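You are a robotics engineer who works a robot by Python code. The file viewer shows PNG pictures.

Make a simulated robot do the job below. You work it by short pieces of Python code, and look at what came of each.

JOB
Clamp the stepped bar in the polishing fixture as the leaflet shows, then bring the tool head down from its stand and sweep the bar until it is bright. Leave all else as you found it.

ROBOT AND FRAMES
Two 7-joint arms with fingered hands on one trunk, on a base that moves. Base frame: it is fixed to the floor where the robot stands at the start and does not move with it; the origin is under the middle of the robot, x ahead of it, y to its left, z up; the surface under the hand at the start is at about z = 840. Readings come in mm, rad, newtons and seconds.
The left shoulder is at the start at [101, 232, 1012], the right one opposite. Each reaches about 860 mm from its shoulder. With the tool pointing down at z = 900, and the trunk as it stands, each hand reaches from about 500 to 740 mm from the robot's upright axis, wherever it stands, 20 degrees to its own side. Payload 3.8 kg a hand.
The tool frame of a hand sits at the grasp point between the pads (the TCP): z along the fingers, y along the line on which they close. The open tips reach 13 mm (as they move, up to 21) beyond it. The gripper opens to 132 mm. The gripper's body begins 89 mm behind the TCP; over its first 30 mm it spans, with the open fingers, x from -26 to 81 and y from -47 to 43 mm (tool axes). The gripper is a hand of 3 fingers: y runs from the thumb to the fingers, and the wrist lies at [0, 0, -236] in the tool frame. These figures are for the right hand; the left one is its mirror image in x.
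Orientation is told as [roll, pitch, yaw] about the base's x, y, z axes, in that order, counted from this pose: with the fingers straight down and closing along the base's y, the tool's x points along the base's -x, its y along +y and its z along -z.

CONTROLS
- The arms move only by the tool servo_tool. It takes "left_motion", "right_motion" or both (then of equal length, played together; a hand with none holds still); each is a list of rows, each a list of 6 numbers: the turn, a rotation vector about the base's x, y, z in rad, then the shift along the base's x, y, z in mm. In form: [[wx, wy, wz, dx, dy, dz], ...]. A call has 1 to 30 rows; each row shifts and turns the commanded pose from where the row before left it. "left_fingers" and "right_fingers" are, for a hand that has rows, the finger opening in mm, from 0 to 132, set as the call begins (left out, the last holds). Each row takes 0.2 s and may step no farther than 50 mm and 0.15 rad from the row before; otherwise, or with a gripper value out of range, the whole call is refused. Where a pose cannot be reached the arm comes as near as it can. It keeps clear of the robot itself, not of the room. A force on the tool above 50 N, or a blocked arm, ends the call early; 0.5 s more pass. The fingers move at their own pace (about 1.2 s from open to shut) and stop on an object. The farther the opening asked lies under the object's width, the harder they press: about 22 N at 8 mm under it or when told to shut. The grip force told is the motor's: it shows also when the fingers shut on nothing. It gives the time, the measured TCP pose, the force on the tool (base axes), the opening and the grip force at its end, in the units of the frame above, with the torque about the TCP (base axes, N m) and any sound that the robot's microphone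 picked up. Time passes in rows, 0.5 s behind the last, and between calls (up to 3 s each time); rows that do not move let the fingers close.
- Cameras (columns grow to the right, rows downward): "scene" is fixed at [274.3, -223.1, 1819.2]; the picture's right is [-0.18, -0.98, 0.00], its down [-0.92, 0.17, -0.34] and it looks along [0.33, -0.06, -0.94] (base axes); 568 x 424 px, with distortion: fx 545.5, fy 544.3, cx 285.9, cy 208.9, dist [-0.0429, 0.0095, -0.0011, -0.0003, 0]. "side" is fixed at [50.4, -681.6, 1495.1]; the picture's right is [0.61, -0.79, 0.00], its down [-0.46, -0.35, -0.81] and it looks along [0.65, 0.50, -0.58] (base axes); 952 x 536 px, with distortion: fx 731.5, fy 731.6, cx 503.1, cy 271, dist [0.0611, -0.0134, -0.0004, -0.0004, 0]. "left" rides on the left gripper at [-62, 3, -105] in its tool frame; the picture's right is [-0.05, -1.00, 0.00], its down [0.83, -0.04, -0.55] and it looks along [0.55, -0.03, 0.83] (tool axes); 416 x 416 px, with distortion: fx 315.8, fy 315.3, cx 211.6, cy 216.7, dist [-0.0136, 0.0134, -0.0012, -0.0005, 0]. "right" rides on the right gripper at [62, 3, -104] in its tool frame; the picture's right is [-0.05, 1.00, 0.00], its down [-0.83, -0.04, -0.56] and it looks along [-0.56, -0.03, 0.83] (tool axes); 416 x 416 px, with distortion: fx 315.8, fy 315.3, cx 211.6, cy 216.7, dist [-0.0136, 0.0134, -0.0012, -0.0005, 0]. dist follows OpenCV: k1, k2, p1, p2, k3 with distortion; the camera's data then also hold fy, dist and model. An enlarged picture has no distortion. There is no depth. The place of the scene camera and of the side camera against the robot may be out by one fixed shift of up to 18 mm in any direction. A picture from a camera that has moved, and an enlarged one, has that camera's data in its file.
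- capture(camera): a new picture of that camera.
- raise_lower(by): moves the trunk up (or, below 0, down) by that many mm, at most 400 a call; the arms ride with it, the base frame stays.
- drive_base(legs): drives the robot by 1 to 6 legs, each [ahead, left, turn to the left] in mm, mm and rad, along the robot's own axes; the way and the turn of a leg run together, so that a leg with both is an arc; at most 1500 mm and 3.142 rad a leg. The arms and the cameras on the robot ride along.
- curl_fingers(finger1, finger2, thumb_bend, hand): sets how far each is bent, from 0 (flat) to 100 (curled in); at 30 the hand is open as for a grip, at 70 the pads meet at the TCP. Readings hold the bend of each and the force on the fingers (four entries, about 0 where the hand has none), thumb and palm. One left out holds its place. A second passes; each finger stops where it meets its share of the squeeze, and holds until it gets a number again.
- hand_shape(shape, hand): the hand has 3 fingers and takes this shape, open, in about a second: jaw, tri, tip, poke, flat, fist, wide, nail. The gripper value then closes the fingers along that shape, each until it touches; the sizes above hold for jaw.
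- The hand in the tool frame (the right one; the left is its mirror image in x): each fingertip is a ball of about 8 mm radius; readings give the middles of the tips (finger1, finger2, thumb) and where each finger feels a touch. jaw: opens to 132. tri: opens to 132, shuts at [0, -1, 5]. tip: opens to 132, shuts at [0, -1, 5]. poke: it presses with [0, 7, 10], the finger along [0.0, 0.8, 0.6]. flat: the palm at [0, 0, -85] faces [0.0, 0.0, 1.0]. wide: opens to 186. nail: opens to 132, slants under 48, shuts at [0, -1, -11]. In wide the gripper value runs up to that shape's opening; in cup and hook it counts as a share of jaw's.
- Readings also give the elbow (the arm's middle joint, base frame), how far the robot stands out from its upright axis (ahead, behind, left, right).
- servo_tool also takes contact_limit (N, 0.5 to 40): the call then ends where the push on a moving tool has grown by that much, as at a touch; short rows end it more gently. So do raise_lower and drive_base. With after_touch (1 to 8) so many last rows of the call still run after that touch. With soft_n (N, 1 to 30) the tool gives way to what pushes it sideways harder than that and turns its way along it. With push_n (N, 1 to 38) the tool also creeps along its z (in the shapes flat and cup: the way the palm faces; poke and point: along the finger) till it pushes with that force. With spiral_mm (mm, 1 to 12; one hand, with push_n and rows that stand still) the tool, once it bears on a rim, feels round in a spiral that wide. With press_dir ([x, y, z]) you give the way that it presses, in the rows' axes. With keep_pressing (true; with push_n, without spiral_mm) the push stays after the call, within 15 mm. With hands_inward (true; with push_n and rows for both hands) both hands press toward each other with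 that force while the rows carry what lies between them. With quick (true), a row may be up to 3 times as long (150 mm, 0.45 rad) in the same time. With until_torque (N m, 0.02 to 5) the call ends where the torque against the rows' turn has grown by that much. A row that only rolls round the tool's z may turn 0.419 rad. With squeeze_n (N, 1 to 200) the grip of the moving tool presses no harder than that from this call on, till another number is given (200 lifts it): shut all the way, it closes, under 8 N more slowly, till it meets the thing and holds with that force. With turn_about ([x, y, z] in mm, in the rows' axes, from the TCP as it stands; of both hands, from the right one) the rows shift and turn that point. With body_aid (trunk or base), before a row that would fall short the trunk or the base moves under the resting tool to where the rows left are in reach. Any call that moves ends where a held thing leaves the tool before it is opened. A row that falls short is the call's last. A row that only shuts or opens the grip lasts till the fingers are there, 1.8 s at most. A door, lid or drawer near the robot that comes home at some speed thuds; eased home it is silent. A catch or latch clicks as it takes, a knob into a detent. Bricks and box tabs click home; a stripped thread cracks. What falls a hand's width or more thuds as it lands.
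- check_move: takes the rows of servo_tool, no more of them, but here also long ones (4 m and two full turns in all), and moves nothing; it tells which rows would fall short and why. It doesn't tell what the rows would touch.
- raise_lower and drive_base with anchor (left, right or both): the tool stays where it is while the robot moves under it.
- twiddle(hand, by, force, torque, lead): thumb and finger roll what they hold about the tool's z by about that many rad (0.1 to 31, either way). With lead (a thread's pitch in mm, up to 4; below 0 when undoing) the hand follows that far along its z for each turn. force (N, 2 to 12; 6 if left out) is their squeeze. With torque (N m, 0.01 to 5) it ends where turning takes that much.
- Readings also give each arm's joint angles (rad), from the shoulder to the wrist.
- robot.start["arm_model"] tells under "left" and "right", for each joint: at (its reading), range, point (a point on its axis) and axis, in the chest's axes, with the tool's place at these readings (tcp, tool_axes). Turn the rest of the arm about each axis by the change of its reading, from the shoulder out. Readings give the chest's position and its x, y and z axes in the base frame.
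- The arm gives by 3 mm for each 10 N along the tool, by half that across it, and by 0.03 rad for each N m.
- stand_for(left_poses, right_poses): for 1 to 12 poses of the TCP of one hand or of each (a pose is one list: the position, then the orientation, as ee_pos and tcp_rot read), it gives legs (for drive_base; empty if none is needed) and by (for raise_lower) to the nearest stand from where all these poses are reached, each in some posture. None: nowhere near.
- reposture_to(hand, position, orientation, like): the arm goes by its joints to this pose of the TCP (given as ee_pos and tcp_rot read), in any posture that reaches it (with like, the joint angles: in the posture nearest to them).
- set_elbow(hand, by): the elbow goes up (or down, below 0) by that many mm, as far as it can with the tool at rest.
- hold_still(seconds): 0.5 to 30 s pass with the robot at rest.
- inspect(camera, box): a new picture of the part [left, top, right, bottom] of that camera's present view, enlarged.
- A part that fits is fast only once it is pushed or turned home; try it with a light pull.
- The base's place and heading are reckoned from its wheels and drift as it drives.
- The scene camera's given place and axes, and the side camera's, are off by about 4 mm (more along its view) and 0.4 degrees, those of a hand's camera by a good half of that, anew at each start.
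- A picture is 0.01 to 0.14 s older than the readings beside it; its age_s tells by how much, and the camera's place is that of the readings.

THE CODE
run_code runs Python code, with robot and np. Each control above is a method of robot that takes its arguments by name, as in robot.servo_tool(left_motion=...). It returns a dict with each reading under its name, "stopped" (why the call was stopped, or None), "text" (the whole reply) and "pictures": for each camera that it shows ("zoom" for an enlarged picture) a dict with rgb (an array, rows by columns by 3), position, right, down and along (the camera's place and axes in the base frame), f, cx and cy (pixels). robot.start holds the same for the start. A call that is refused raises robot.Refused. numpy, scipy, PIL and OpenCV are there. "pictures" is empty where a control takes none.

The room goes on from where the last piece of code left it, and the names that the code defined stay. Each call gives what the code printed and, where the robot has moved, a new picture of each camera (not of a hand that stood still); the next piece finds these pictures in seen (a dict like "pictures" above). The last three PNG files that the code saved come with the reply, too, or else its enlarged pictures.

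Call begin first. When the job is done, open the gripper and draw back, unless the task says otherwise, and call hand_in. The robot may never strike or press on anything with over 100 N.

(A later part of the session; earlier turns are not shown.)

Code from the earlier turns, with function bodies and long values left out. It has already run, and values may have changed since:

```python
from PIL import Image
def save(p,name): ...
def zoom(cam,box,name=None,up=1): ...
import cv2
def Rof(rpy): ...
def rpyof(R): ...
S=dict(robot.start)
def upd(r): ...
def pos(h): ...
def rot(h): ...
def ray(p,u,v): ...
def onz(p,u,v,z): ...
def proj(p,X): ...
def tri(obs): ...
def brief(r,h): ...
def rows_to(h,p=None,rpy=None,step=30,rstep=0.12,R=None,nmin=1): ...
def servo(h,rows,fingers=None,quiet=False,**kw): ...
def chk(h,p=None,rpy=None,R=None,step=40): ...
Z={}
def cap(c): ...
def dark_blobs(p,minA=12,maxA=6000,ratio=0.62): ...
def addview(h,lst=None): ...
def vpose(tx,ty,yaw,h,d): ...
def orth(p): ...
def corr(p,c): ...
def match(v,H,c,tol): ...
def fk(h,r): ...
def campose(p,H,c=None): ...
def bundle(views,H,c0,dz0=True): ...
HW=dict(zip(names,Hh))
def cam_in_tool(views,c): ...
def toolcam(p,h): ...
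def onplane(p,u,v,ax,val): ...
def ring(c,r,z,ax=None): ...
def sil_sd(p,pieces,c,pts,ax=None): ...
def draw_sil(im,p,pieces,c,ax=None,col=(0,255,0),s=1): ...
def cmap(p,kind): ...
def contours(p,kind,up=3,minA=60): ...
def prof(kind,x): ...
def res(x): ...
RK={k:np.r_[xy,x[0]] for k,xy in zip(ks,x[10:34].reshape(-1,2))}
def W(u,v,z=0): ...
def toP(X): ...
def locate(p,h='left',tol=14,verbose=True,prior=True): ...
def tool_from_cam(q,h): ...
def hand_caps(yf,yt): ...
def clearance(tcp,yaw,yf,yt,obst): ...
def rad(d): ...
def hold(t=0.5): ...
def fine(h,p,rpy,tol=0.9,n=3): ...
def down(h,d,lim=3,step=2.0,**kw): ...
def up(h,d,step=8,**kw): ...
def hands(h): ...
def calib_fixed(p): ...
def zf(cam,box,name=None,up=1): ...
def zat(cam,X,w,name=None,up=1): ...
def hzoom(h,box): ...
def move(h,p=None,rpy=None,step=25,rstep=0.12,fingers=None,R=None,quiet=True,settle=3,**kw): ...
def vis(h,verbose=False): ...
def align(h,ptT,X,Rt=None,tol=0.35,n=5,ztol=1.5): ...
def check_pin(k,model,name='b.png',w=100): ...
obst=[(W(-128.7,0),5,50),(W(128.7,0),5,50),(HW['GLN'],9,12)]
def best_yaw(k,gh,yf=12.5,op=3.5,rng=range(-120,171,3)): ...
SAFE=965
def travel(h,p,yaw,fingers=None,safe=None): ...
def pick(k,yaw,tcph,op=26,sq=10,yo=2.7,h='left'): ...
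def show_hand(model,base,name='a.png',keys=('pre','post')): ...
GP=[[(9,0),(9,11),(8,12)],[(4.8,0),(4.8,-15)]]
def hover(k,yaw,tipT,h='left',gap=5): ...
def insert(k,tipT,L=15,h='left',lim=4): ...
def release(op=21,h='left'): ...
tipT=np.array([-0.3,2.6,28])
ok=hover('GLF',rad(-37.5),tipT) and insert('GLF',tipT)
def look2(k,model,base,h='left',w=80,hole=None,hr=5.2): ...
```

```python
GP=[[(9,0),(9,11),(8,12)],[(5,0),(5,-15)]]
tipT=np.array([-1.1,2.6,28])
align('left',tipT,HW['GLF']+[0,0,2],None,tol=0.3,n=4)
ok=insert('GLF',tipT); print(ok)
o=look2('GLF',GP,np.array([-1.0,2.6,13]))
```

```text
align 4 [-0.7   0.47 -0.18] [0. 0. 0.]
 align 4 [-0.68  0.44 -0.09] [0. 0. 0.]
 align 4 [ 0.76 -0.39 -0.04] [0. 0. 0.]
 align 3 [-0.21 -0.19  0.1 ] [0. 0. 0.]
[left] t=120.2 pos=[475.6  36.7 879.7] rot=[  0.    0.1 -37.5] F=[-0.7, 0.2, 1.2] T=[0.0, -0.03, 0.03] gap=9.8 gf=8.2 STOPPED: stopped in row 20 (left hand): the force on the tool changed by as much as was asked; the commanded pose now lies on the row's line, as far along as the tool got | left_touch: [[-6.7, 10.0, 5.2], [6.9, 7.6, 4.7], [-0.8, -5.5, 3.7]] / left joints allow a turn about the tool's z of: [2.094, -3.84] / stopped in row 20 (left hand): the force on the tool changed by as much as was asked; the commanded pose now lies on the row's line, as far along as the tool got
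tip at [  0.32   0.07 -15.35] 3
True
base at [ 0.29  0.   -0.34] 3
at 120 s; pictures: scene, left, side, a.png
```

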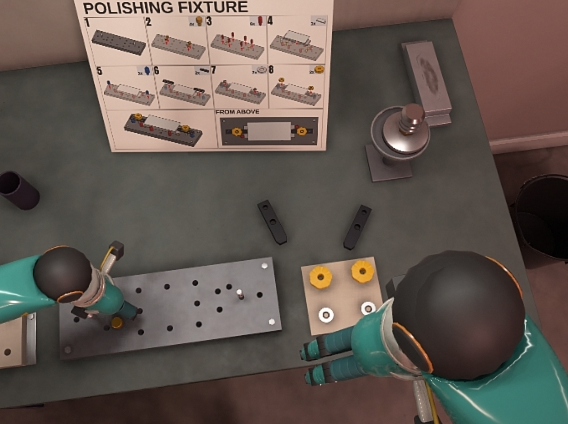

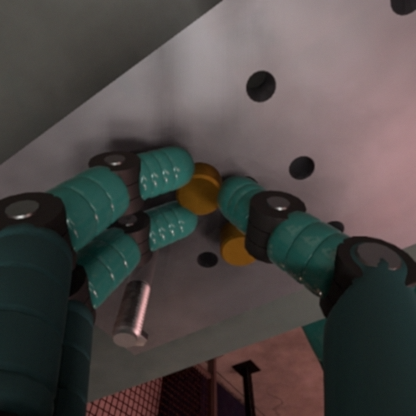

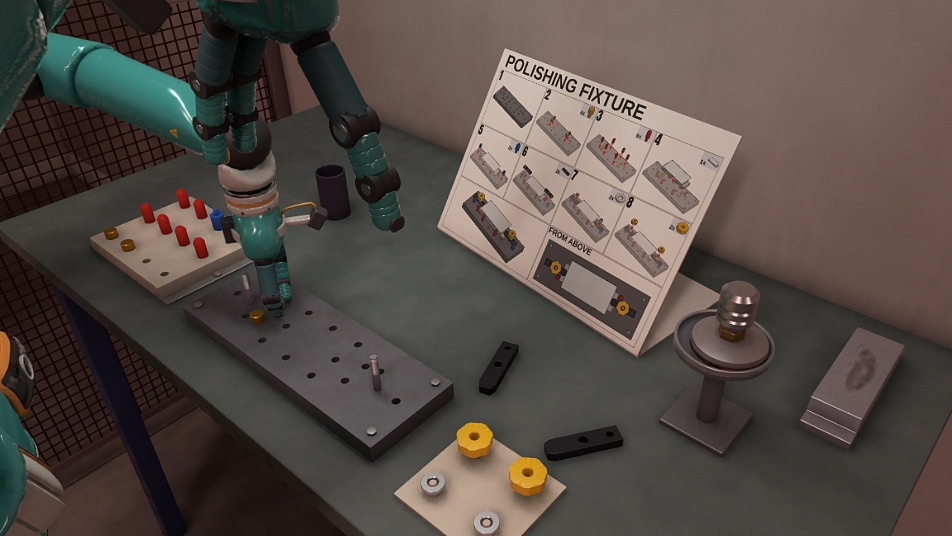

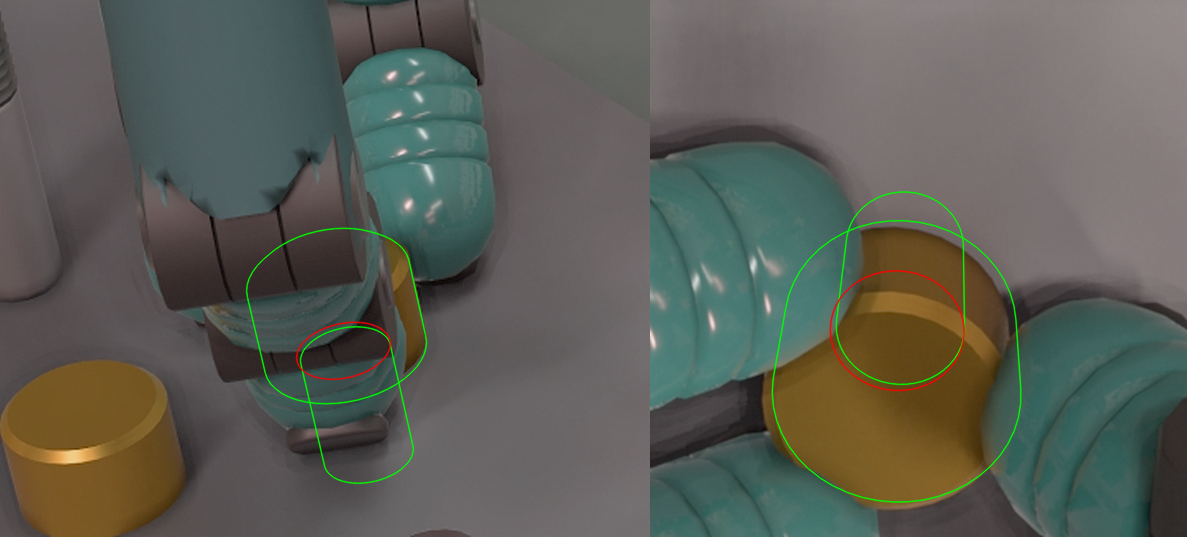

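```python
release(20); check_pin('GLF',GP[:1]); obst.append((HW['GLF'],9,12))
print(best_yaw('GRF',8.5)); print(best_yaw('GRN',8.5))
obst.append((HW['GRF'],9,12)); print('GRN second',best_yaw('GRN',8.5,rng=range(-130,171,3))); obst.pop()
obst.append((HW['GRN'],9,12)); print('GRF second',best_yaw('GRF',8.5,rng=range(-130,171,3))); obst.pop()
pick('G3',rad(87),12.8,sq=12)
show_hand(GP,[-0.3,2.7,12.8],'c.png')
```

```text
[left] t=121.5 pos=[475.7  36.7 879.5] rot=[ -0.1   0.1 -37.5] F=[-0.2, -0.2, 0.3] T=[-0.02, -0.02, -0.01] gap=18.9 gf=0.0 | left_mean force: [0.03, -0.11, 0.67] / left_touch: [-, -, [-0.7, -20.6, 14.4]] / right_mean force: [0.0, 0.15, 0.05] / left joints allow a turn about the tool's z of: [2.094, -3.84]
[(np.float64(26.5), 45), (np.float64(26.1), -93), (np.float64(26.0), -96), (np.float64(25.7), 48), (np.float64(25.1), 42), (np.float64(25.1), -99), (np.float64(24.8), 51), (np.float64(24.7), -90)]
[(np.float64(26.5), -51), (np.float64(26.1), 90), (np.float64(25.9), 87), (np.float64(25.5), -54), (np.float64(25.3), -48), (np.float64(25.2), 93), (np.float64(24.6), -57), (np.float64(24.5), 84)]
GRN second [(np.float64(8.6), 143), (np.float64(7.8), 140), (np.float64(7.2), 146), (np.float64(6.7), 137), (np.float64(5.7), 149), (np.float64(5.7), 134), (np.float64(4.7), 131), (np.float64(4.2), 152)]
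GRF second [(np.float64(4.0), 5), (np.float64(3.6), -52), (np.float64(3.4), 2), (np.float64(3.1), 8), (np.float64(2.6), -55), (np.float64(2.5), -130), (np.float64(2.2), 11), (np.float64(2.0), -49)]
pre [  1.66  -0.95 -34.82]
at [ 1.14 -0.55 13.72]
[left] t=135.5 pos=[440.2 332.4 880.6] rot=[ 0.2  0.  87. ] F=[0.1, 0.0, -0.9] T=[0.01, 0.01, -0.03] gap=9.2 gf=12.3 | left_mean force: [-0.06, -0.04, 0.2] / left_touch: [[-7.2, 9.9, 5.2], [7.1, 8.5, 5.4], [-0.9, -5.7, 3.8]] / right_mean force: [0.04, 0.0, -0.14] / left joints allow a turn about the tool's z of: [3.665, -2.269]
[left] t=137.7 pos=[440.4 332.2 915.6] rot=[ 0.2  0.  87. ] F=[-0.4, 0.0, -0.8] T=[0.01, -0.01, -0.03] gap=9.2 gf=11.8 | left_touch: [[-7.1, 10.1, 5.1], [8.3, 7.8, 5.0], [-0.5, -6.1, 4.9]] / left joints allow a turn about the tool's z of: [3.665, -2.269]
at 138 s; pictures: scene, left, side, b.png, c.png
```

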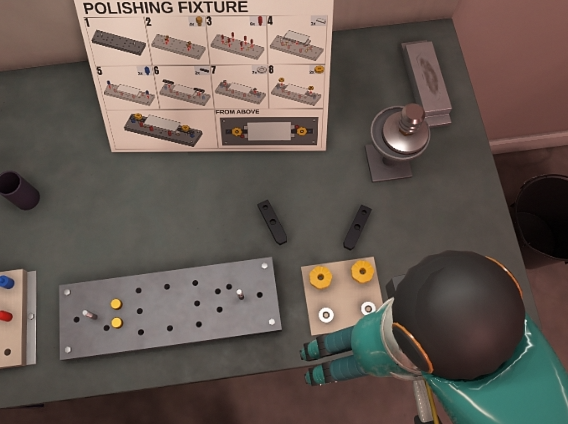

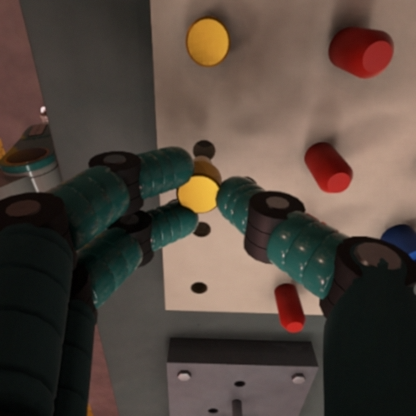

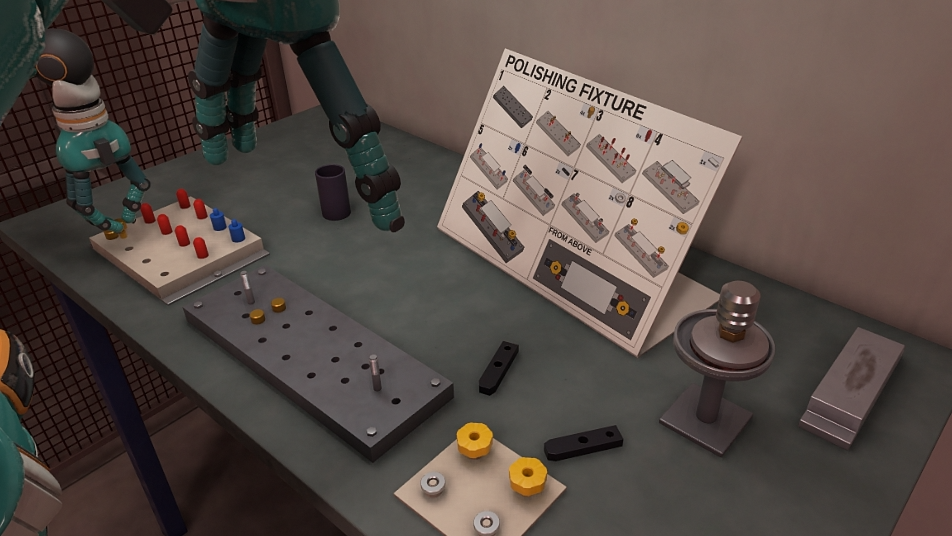

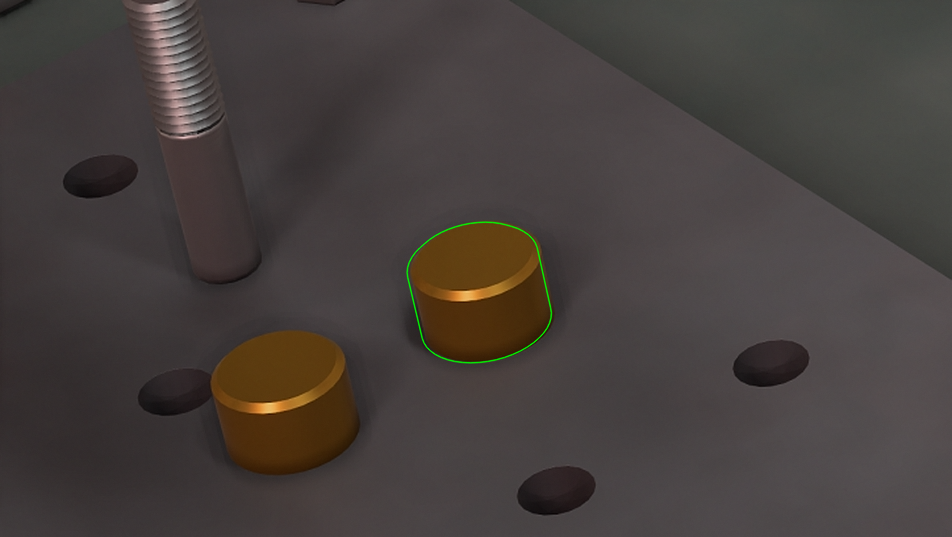

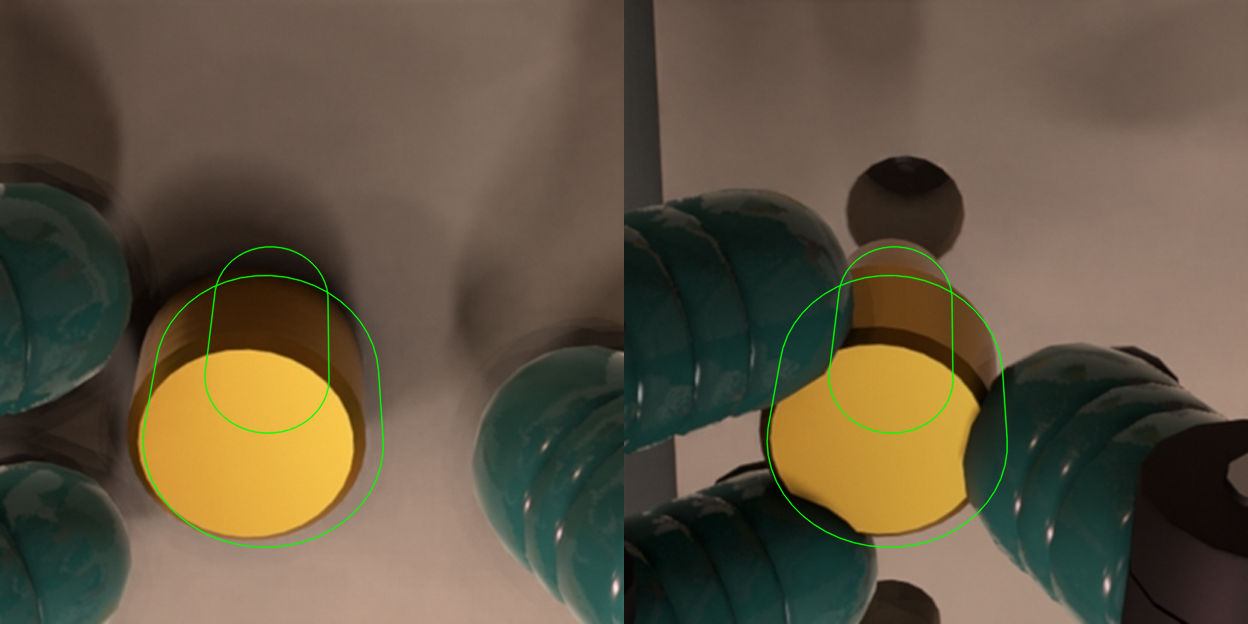

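```python
def spiral(k,tipT,L=15,h='left',n_=5,mm=2.5):
    r=servo(h,[[0]*6]*2,push_n=n_,spiral_mm=mm)
    tp,tR,n=vis(h); e=toP(tp+tR@tipT)-toP(HW[k]); print('tip at',e,n)
    return e[2]<-(L-2)
tipT=np.array([-0.6,2.9,28.7])
ok=hover('GRF',rad(-93),tipT,gap=3)
if ok:
    ok=insert('GRF',tipT)
    if not ok: ok=spiral('GRF',tipT)
print(ok)
o=look2('GRF',GP,tipT-[0,0,15])
```

```text
OFF by 104.4
[left] t=143.5 pos=[462.7 -31.6 963.8] rot=[   0.6   -1.1 -133.7] F=[-0.7, 0.0, -0.4] T=[0.0, 0.03, 0.02] gap=9.0 gf=11.9 | left_touch: [[-6.9, 9.8, 4.3], [6.4, 8.3, 5.0], [-0.9, -6.4, 4.5]] / left hand out of reach, approached as far as the arm can: row 20 (row 20: joint 3, 7 at its end (1 is at the shoulder); short by 20.0 mm and 0.157 rad) / left joints allow a turn about the tool's z of: [6.283, 0.0]
OFF by 105.4
[left] t=144.1 pos=[462.1 -36.  962.5] rot=[   0.4   -1.7 -133.3] F=[1.1, 0.8, -0.5] T=[0.03, 0.01, -0.01] gap=9.0 gf=11.3 | left_touch: [[-6.7, 10.4, 4.8], [7.4, 6.7, 5.0], [-0.7, -5.7, 5.3]] / left hand out of reach, approached as far as the arm can: row 2 (row 2: joint 3, 7 at its end (1 is at the shoulder); short by 10.0 mm and 0.087 rad) / left joints allow a turn about the tool's z of: [6.283, 0.0]
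 align 6 [  5.7  -98.35 -33.5 ] [ 1.84 -0.34 40.18]
 align 4 [  6.06 -92.66 -32.68] [ 2.61 -0.46 39.41]
 align 5 [  4.4  -86.47 -34.3 ] [ 3.47 -0.64 38.55]
 align 7 [  5.93 -81.4  -32.77] [ 4.64 -0.97 38.02]
 align 7 [  6.12 -77.31 -30.82] [ 5.45 -1.32 37.2 ]
 align 7 [  6.99 -71.74 -29.45] [ 6.56 -1.18 36.16]
Traceback (most recent call last):
  File "code32", line 9, in <module>
    ok=insert('GRF',tipT)
  File "code28", line 13, in insert
    r=down(h,d+L+3,lim=lim,step=1.0,quiet=True)
  File "code19", line 10, in down
    n=int(np.ceil(abs(d)/step)); return servo(h,[[0,0,0,0,0,-d/n]]*n,contact_limit=lim,**kw)
                                        ~~~~~^^^^^^^^^^^^^^^^^^^^^^^^^^^^^^^^^^^^^^^^^^^^^^^
  File "code7", line 20, in servo
    r=upd(robot.servo_tool(**a,**kw))
          ~~~~~~~~~~~~~~~~^^^^^^^^^^
Refused: the rows must be a list of 1 to 30 entries
at 150 s; pictures: scene, left, side
```

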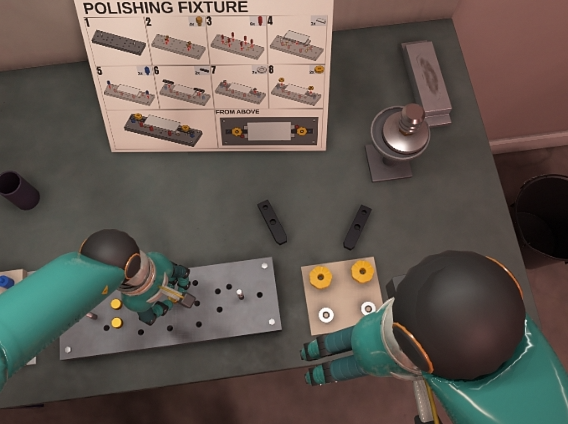

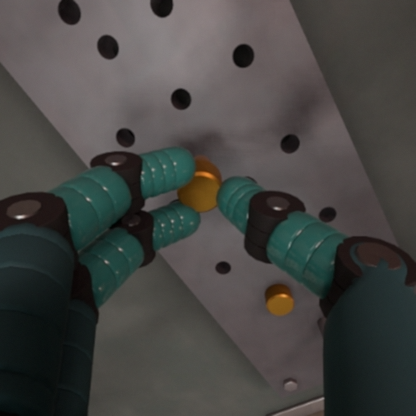

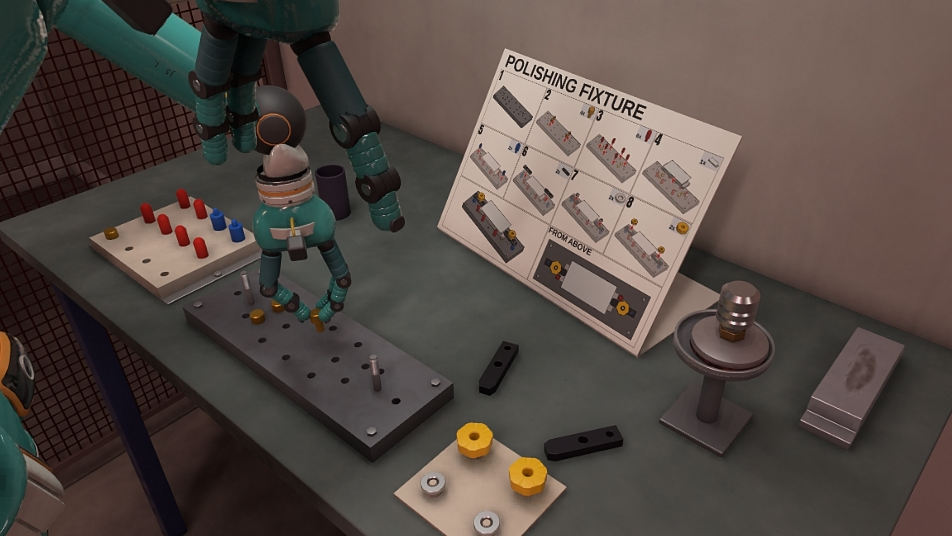

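```python
class Short(Exception): pass
_move=move
def move(h,p=None,rpy=None,**kw):
    r=_move(h,p,rpy,**kw)
    if r.get('stopped') and 'contact_limit' not in kw: raise Short(r['stopped'])
    if p is not None and not r.get('stopped') and np.linalg.norm(pos(h)-p)>8: raise Short('off')
    return r
YC={'left':30,'right':0}
def uyaw(h): return rad((np.degrees(rot(h)[2])-YC[h]+180)%360-180+YC[h])
def travel(h,p,yaw,fingers=None,safe=None):
    safe=SAFE if safe is None else safe
    c=pos(h)
    if c[2]<safe-3: move(h,[c[0],c[1],safe],None,step=20,settle=0)
    y0=uyaw(h); c=pos(h); t=np.array([p[0],p[1],safe])
    if abs(yaw-y0)>2.2: move(h,(c+t)/2,[0,0,(yaw+y0)/2],fingers=fingers,step=30,rstep=0.14,settle=0)
    return move(h,t,[0,0,yaw],fingers=fingers,step=30,rstep=0.14)
print(S['left_joint angles'],pos('left'),rot('left')*57.3)
r=servo('left',[[0,0,-0.05,0,0,10]]*4+[[0]*6])
move('left',[465,-50,975],[0,0,rad(140)]); print(S['left_joint angles'])
move('left',[465,-50,975],[0,0,rad(45)]); print(S['left_joint angles'],S['left_elbow'])
```

```text
[2.808, 0.236, -2.545, 1.536, 0.042, 0.791, 3.03] [460.2 -65.2 926.8] [   1.6    -7.11 -128.47]
[left] t=151.0 pos=[461.8 -62.7 966. ] rot=[   1.7   -7.  -140. ] F=[-0.7, -1.2, 0.0] T=[0.01, 0.0, 0.0] gap=8.7 gf=12.3 | left_touch: [[-6.8, 10.1, 4.5], [6.0, 6.6, 5.3], [-0.6, -6.5, 4.6]] / left joints allow a turn about the tool's z of: [6.283, -0.175]
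[2.62, 0.503, -2.054, 1.51, -0.75, 1.108, 2.004]
[2.421, 0.579, -1.758, 1.522, -1.035, 1.281, 0.511] [362.8, 220.3, 1282.9]
at 158 s; pictures: scene, left, side
```

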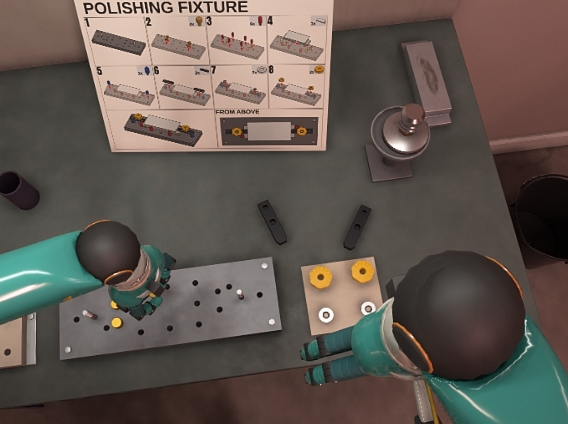

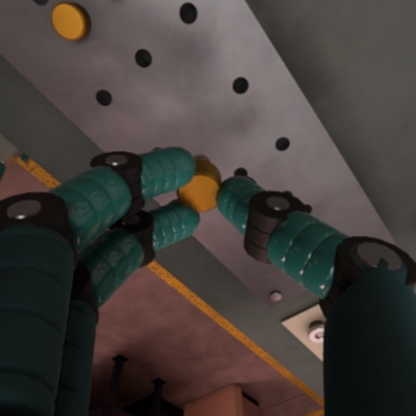

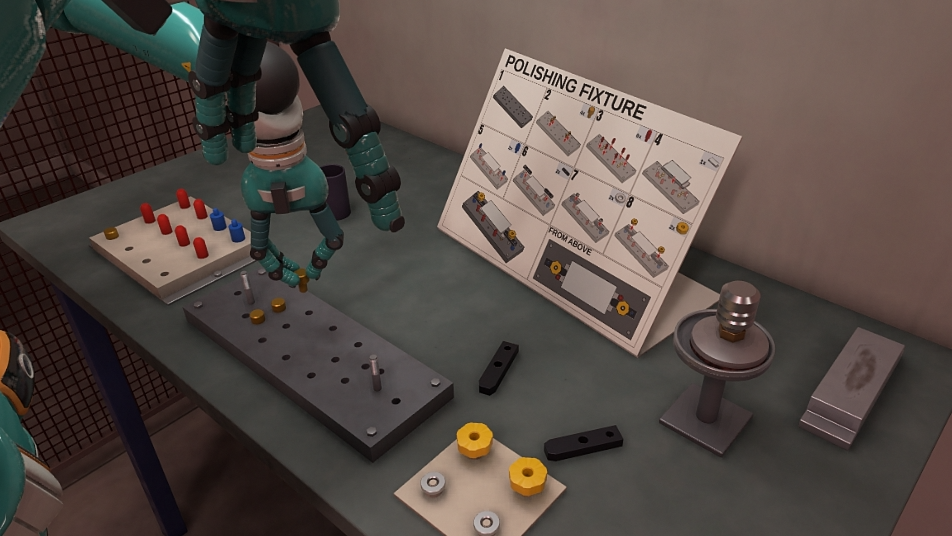

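```python
def hover(k,yaw,tipT,h='left',gap=3):
    R=Rof([0,0,yaw]); tgt=HW[k]+[0,0,gap+1]-R@tipT
    travel(h,tgt,yaw)
    move(h,tgt+[0,0,30],[0,0,yaw],step=15)
    e=align(h,tipT,HW[k]+[0,0,gap+31],R,tol=1.2,n=2,ztol=3)
    if np.linalg.norm(e)>6: raise Short('align')
    r=down(h,28,lim=3,step=4,quiet=True)
    if r.get('stopped'): return False
    align(h,tipT,HW[k]+[0,0,gap],R,tol=0.4,n=4)
    return True
ok=hover('GRF',rad(-93),tipT)
if ok:
    ok=insert('GRF',tipT)
    if not ok: ok=spiral('GRF',tipT)
print(ok)
o=look2('GRF',GP,tipT-[0,0,15])
```

```text
align 7 [ 0.46 -0.52  0.01] [-0.06  0.12 -0.11]
 align 7 [ 0.18 -0.86 -3.2 ] [-0.05  0.19 -0.12]
 align 8 [0.54 0.19 0.13] [-0.02  0.12 -0.11]
 align 7 [-0.3   0.16 -0.17] [-0.09  0.22 -0.08]
[left] t=170.4 pos=[ 465.9 -136.8  895.7] rot=[  0.2   0.1 -92.9] F=[-0.3, 0.1, 0.0] T=[0.02, 0.02, 0.0] gap=8.5 gf=12.2 STOPPED: stopped in row 6 (left hand): the force on the tool changed by as much as was asked; the commanded pose now lies on the row's line, as far along as the tool got | left_touch: [[-6.8, 10.4, 5.8], [7.6, 7.1, 5.6], [-1.5, -6.3, 5.1]] / left joints allow a turn about the tool's z of: [1.047, -5.411] / stopped in row 6 (left hand): the force on the tool changed by as much as was asked; the commanded pose now lies on the row's line, as far along as the tool got
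tip at [0.34 0.08 0.53] 7
[left] t=174.7 pos=[ 466.1 -135.8  880.7] rot=[ -0.2   0.1 -93. ] F=[0.3, 0.5, 2.0] T=[0.05, 0.02, -0.02] gap=8.6 gf=12.3 STOPPED: stopped in row 2 (left hand): it sank and bears again, or is held from two sides; the commanded pose is now the measured one | left_mean force: [-0.13, 0.49, 1.79] / left_touch: [[-7.1, 10.2, 3.7], [7.3, 6.6, 5.1], [-1.5, -5.3, 4.3]] / right_mean force: [0.08, 0.09, 0.04] / left joints allow a turn about the tool's z of: [1.222, -5.411] / the left tool went since the first touch: [-0.7, 1.1, -15.5] / stopped in row 2 (left hand): it sank and bears again, or is held from two sides; the commanded pose is now the measured one
tip at [ -0.93  -0.96 -15.51] 6
True
base at [-0.91 -0.9  -0.51] 6
at 175 s; pictures: scene, left, side, a.png
```

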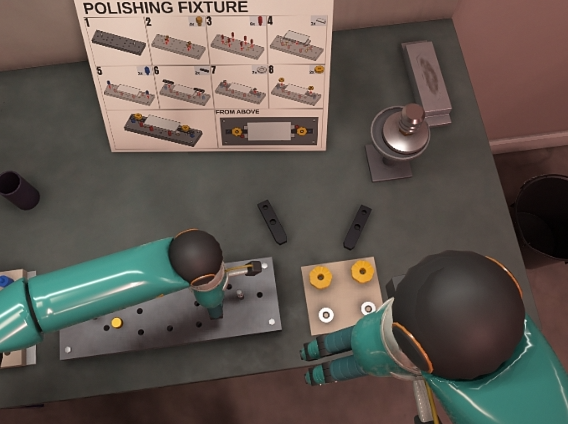

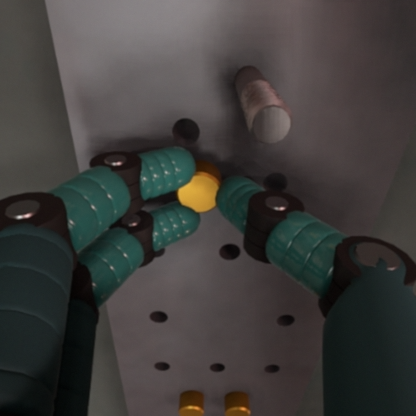

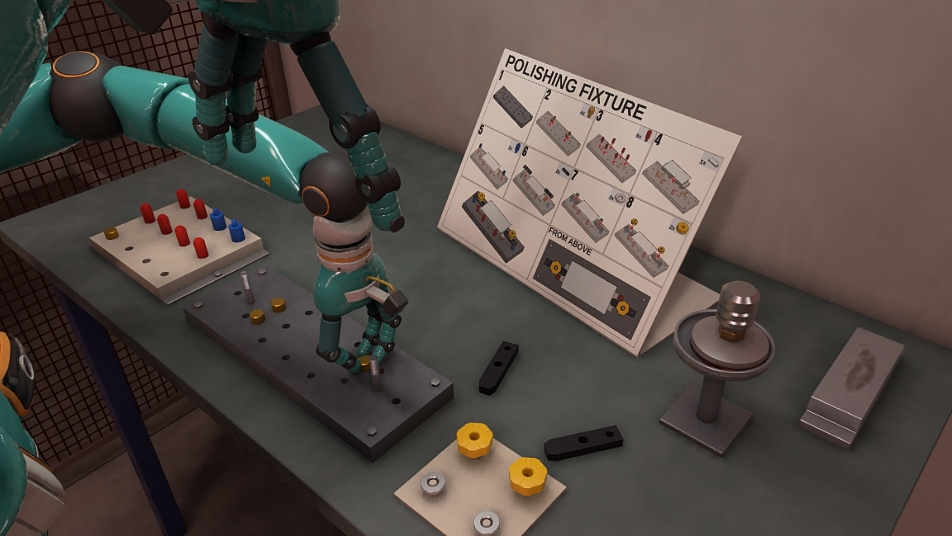

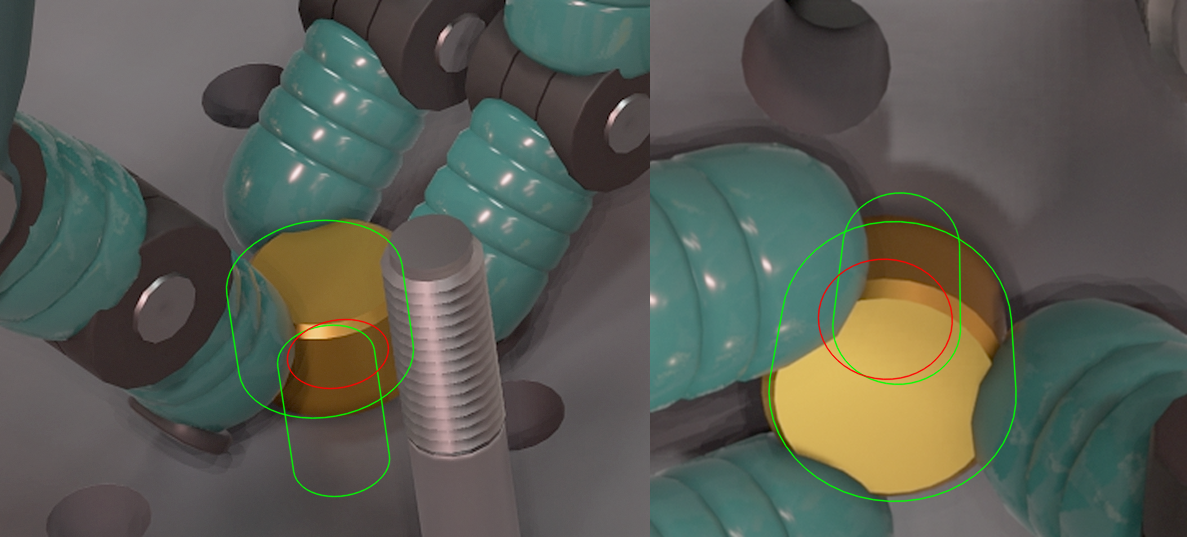

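```python
def pick(k,yaw,tcph,op=26,sq=12,yo=2.9,h='left'):
    g=RK[k]+[0,-0.6,0]-Rof([0,0,yaw])@[0,yo,0]
    travel(h,g,yaw,fingers=op)
    move(h,g+[0,0,tcph+22],[0,0,yaw],step=15)
    e=g-pos(h); e[:2]*=0.6
    r=servo(h,[[0,0,0,e[0]/2,e[1]/2,-7]]*2+[[0]*6],quiet=True)
    r=down(h,pos(h)[2]-(g[2]+tcph),lim=3,step=1.5,quiet=True)
    a=pos(h)-g; print('at',a)
    if a[2]>tcph+3: raise Short('high')
    Z['pre']=hzoom(h,[150,110,270,230])
    servo(h,[[0]*6],fingers=0,squeeze_n=sq,quiet=True)
    r=servo(h,[[0]*6]*4,quiet=True)
    r=servo(h,[[0,0,0,0,0,2]]*3+[[0,0,0,0,0,5]]*6+[[0]*6],quiet=True); brief(r,h)
    if r[h+'_finger_gap']<3: raise Short('nothing held')
    Z['post']=hzoom(h,[150,110,270,230])
    return a[2]
def put(k,yaw,tipT):
    ok=hover(k,rad(yaw),tipT)
    if ok:
        ok=insert(k,tipT)
        if not ok: ok=spiral(k,tipT)
    print('OK' if ok else 'FAILED'); return ok
release(20); obst.append((HW['GRF'],9,12))
zb=pick('G4',rad(87),12.8)
tipT=np.array([-1.0,3.0,zb+15])
ok=put('GRN',143,tipT)
o=look2('GRN',GP,tipT-[0,0,15])
```

```text
[left] t=176.2 pos=[ 465.9 -135.9  878.7] rot=[ -0.2   0.1 -93. ] F=[0.1, -0.6, 0.2] T=[-0.02, 0.0, -0.01] gap=20.4 gf=0.1 | left_mean force: [0.03, 0.22, 0.97] / right_mean force: [0.05, -0.23, 0.05] / left joints allow a turn about the tool's z of: [1.222, -5.411]
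at [-0.42 -1.98 13.52]
[left] t=194.7 pos=[440.5 382.1 915.8] rot=[ 0.   0.2 86.7] F=[0.9, -1.2, -0.5] T=[-0.02, -0.02, 0.0] gap=9.1 gf=11.7 | left_touch: [[-8.5, 10.7, 4.5], [7.2, 6.9, 4.1], [-1.6, -5.6, 3.7]] / left joints allow a turn about the tool's z of: [3.491, -2.443]
 align 5 [ 1.75  0.67 -0.1 ] [ 0.02  0.06 -0.05]
 align 5 [-0.63  0.12 -1.02] [-0.05  0.08 -0.12]
 align 3 [-0.62  0.3  -4.23] [-0.06  0.15 -0.02]
 align 3 [0.68 0.07 0.07] [-0.05  0.16 -0.01]
 align 3 [-0.34 -0.75  0.47] [-0.02  0.15  0.05]
 align 3 [-0.22  0.25  0.44] [-0.08  0.16  0.  ]
[left] t=211.8 pos=[ 440.6 -133.5  878.7] rot=[ -0.1   0.1 143.1] F=[0.5, 0.1, 1.4] T=[0.0, 0.04, -0.02] gap=8.7 gf=12.1 STOPPED: stopped in row 21 (left hand): the force on the tool changed by as much as was asked; the commanded pose now lies on the row's line, as far along as the tool got | left_touch: [[-8.3, 8.7, 4.3], [6.7, 6.8, 4.2], [-0.7, -6.1, 4.8]] / left joints allow a turn about the tool's z of: [5.411, -1.222] / stopped in row 21 (left hand): the force on the tool changed by as much as was asked; the commanded pose now lies on the row's line, as far along as the tool got
tip at [ -0.21   1.03 -15.59] 2
OK
base at [-0.21  0.99 -0.58] 2
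at 212 s; pictures: scene, left, side, a.png
```

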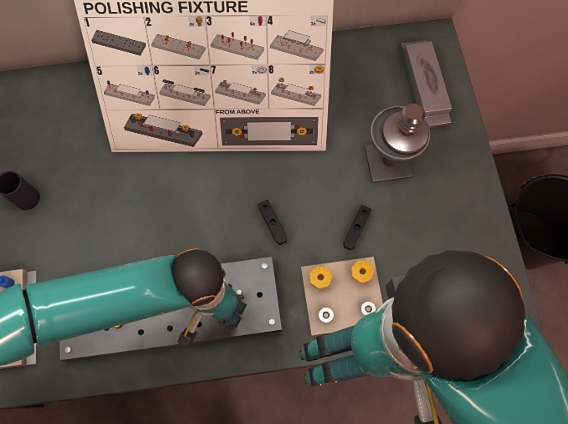

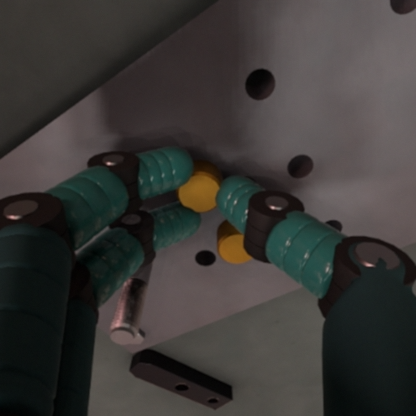

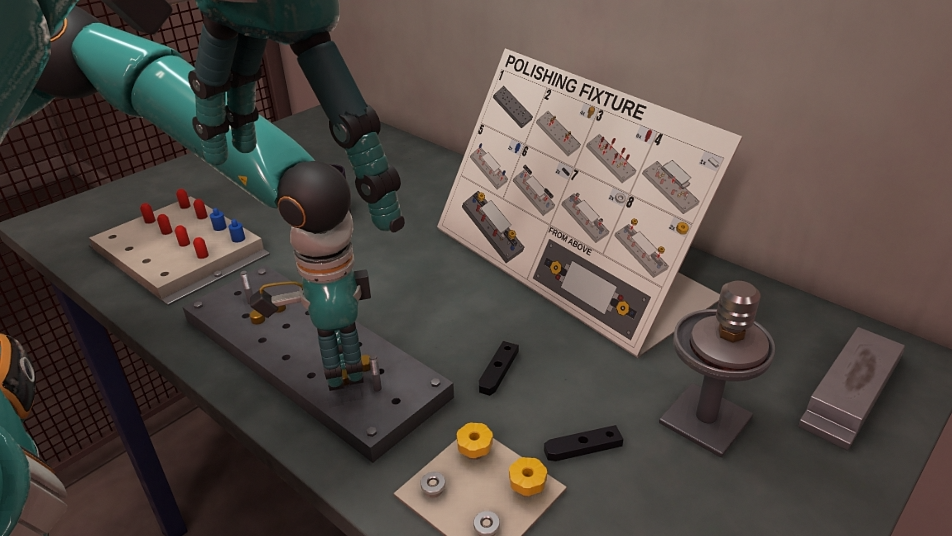

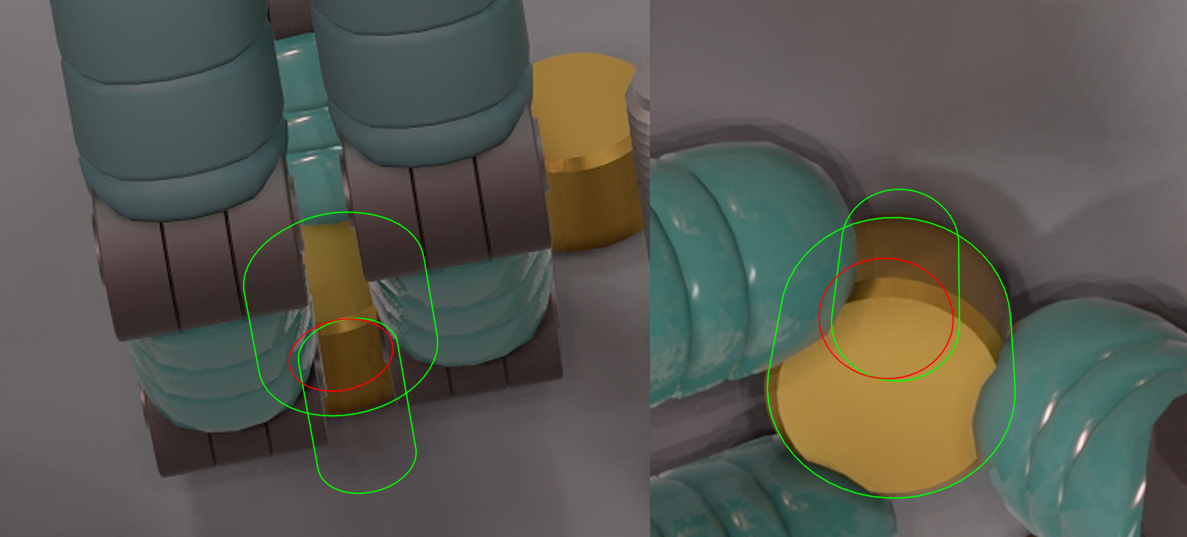

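```python
release(20); obst.append((HW['GRN'],9,12))
travel('left',[480,150,0],rad(87))
zs=zat('side',HW['GRN']+[15,0,10],100); im=zs['rgb'].copy()
for k in('GRN','GRF'): draw_sil(im,zs,GP[:1],HW[k])
Image.fromarray(im).save('b.png')
RP=[[(8,0),(8,24),(5,30)],[(5,0),(5,-15)]]
BP=[[(10,0),(10,24)],[(4,24),(4,31),(2.5,34)],[(5,0),(5,-15)]]
zs=zat('side',(RK['R1']+RK['B1'])/2+[0,0,15],100); im=zs['rgb'].copy()
draw_sil(im,zs,RP[:1],RK['R1']); draw_sil(im,zs,BP[:2],RK['B1']);draw_sil(im,zs,RP[:1],RK['R2'])
Image.fromarray(im).save('a.png')
for k in ['RL','RR','RNL','RFL','RNR','RFR']: print(k,best_yaw(k,19,yf=12)[:5])
```

```text
[left] t=213.3 pos=[ 440.6 -133.5  878.4] rot=[ -0.1   0.1 143.1] F=[-0.7, 0.2, 0.9] T=[0.03, 0.02, -0.01] gap=17.0 gf=0.0 | left_mean force: [0.11, -0.04, 0.58] / right_mean force: [0.02, 0.04, 0.03] / left joints allow a turn about the tool's z of: [5.411, -1.222]
RL [(np.float64(6.1), 78), (np.float64(6.0), 81), (np.float64(5.4), 75), (np.float64(5.2), 84), (np.float64(4.7), 72)]
RR [(np.float64(6.2), -102), (np.float64(6.0), -99), (np.float64(5.5), -105), (np.float64(5.3), -96), (np.float64(4.8), -108)]
RNL [(np.float64(23.4), 81), (np.float64(22.6), 78), (np.float64(22.5), 84), (np.float64(21.7), 75), (np.float64(21.5), 87)]
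RFL [(np.float64(23.4), 138), (np.float64(23.3), -87), (np.float64(22.8), -84), (np.float64(22.7), 135), (np.float64(22.4), 141)]
RNR [(np.float64(23.4), 93), (np.float64(23.4), -42), (np.float64(22.8), 96), (np.float64(22.8), -45), (np.float64(22.5), 90)]
RFR [(np.float64(23.4), -99), (np.float64(23.2), 36), (np.float64(22.8), 39), (np.float64(22.6), -102), (np.float64(22.5), -96)]
at 219 s; pictures: scene, left, side, b.png, a.png
```

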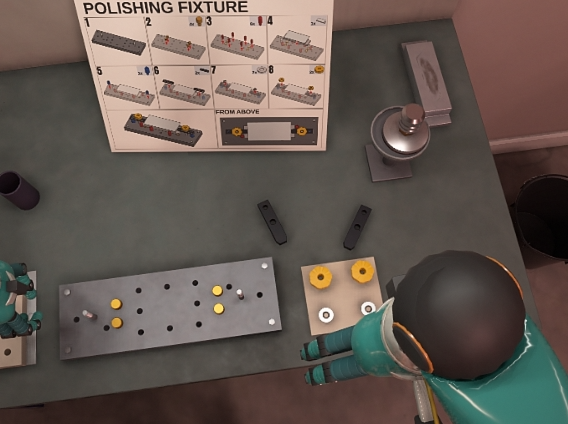

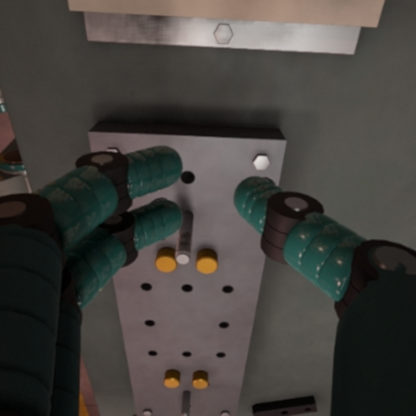

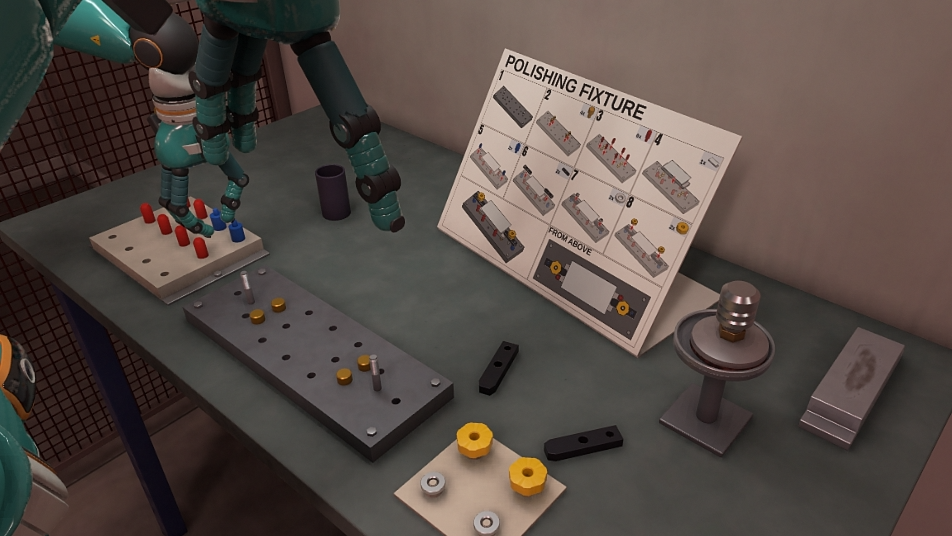

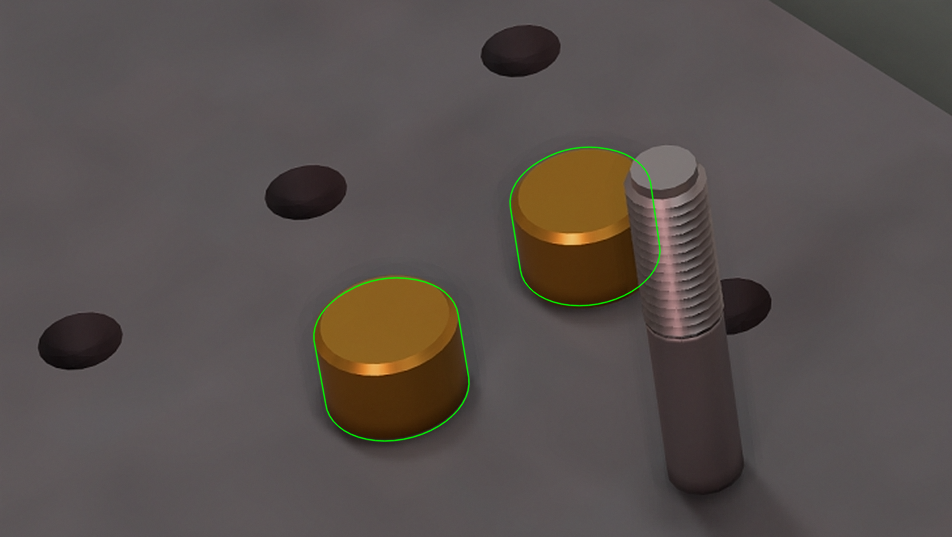

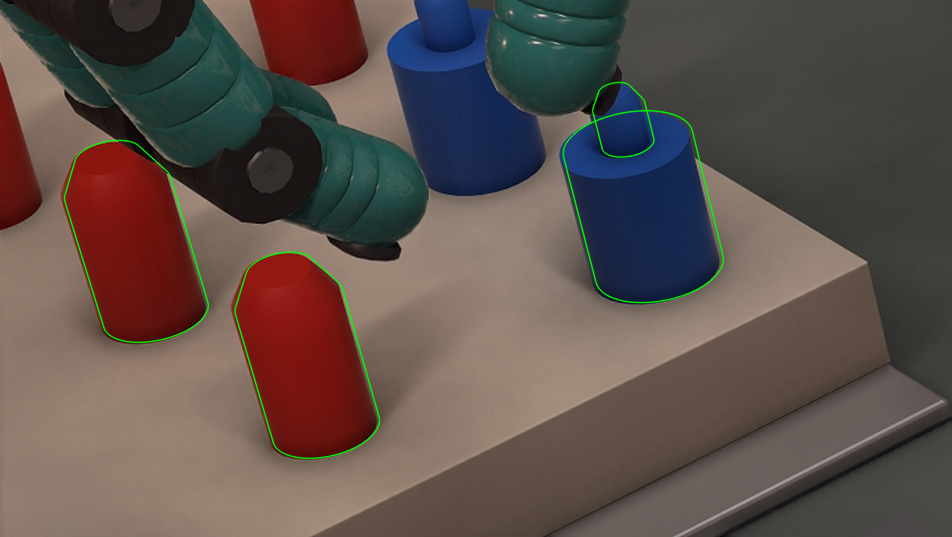

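```python
zb=pick('R1',rad(87),20.5,op=25,yo=3.2)
show_hand(RP,[-0.8,3.3,zb],'c.png')
tipT=np.array([-0.8,3.3,zb+15])
ok=hover('RL',rad(79),tipT)
o=look2('RL',RP,tipT-[0,0,15])
```

```text
at [ 0.45  0.37 19.92]
[left] t=230.1 pos=[493.9 229.9 919.9] rot=[ 0.1 -0.3 86.9] F=[-0.8, -0.3, -1.2] T=[-0.02, 0.0, -0.01] gap=7.2 gf=11.9 | left_touch: [[-6.5, 9.2, 3.9], [7.0, 7.0, 5.2], [-1.3, -3.8, 4.1]] / left joints allow a turn about the tool's z of: [3.84, -2.094]
 align 6 [ 0.25 -1.33  0.28] [-0.37 -0.03 -0.2 ]
 align 6 [0.1  0.33 0.48] [ 0.15  0.34 -0.18]
 align 7 [ 0.83  0.16 -1.48] [ 0.18  0.3  -0.21]
 align 6 [-0.29  0.2  -0.14] [ 0.09 -0.25  0.31]
base at [ 0.17  0.37 18.13] 6
at 239 s; pictures: scene, left, side, c.png, a.png
```

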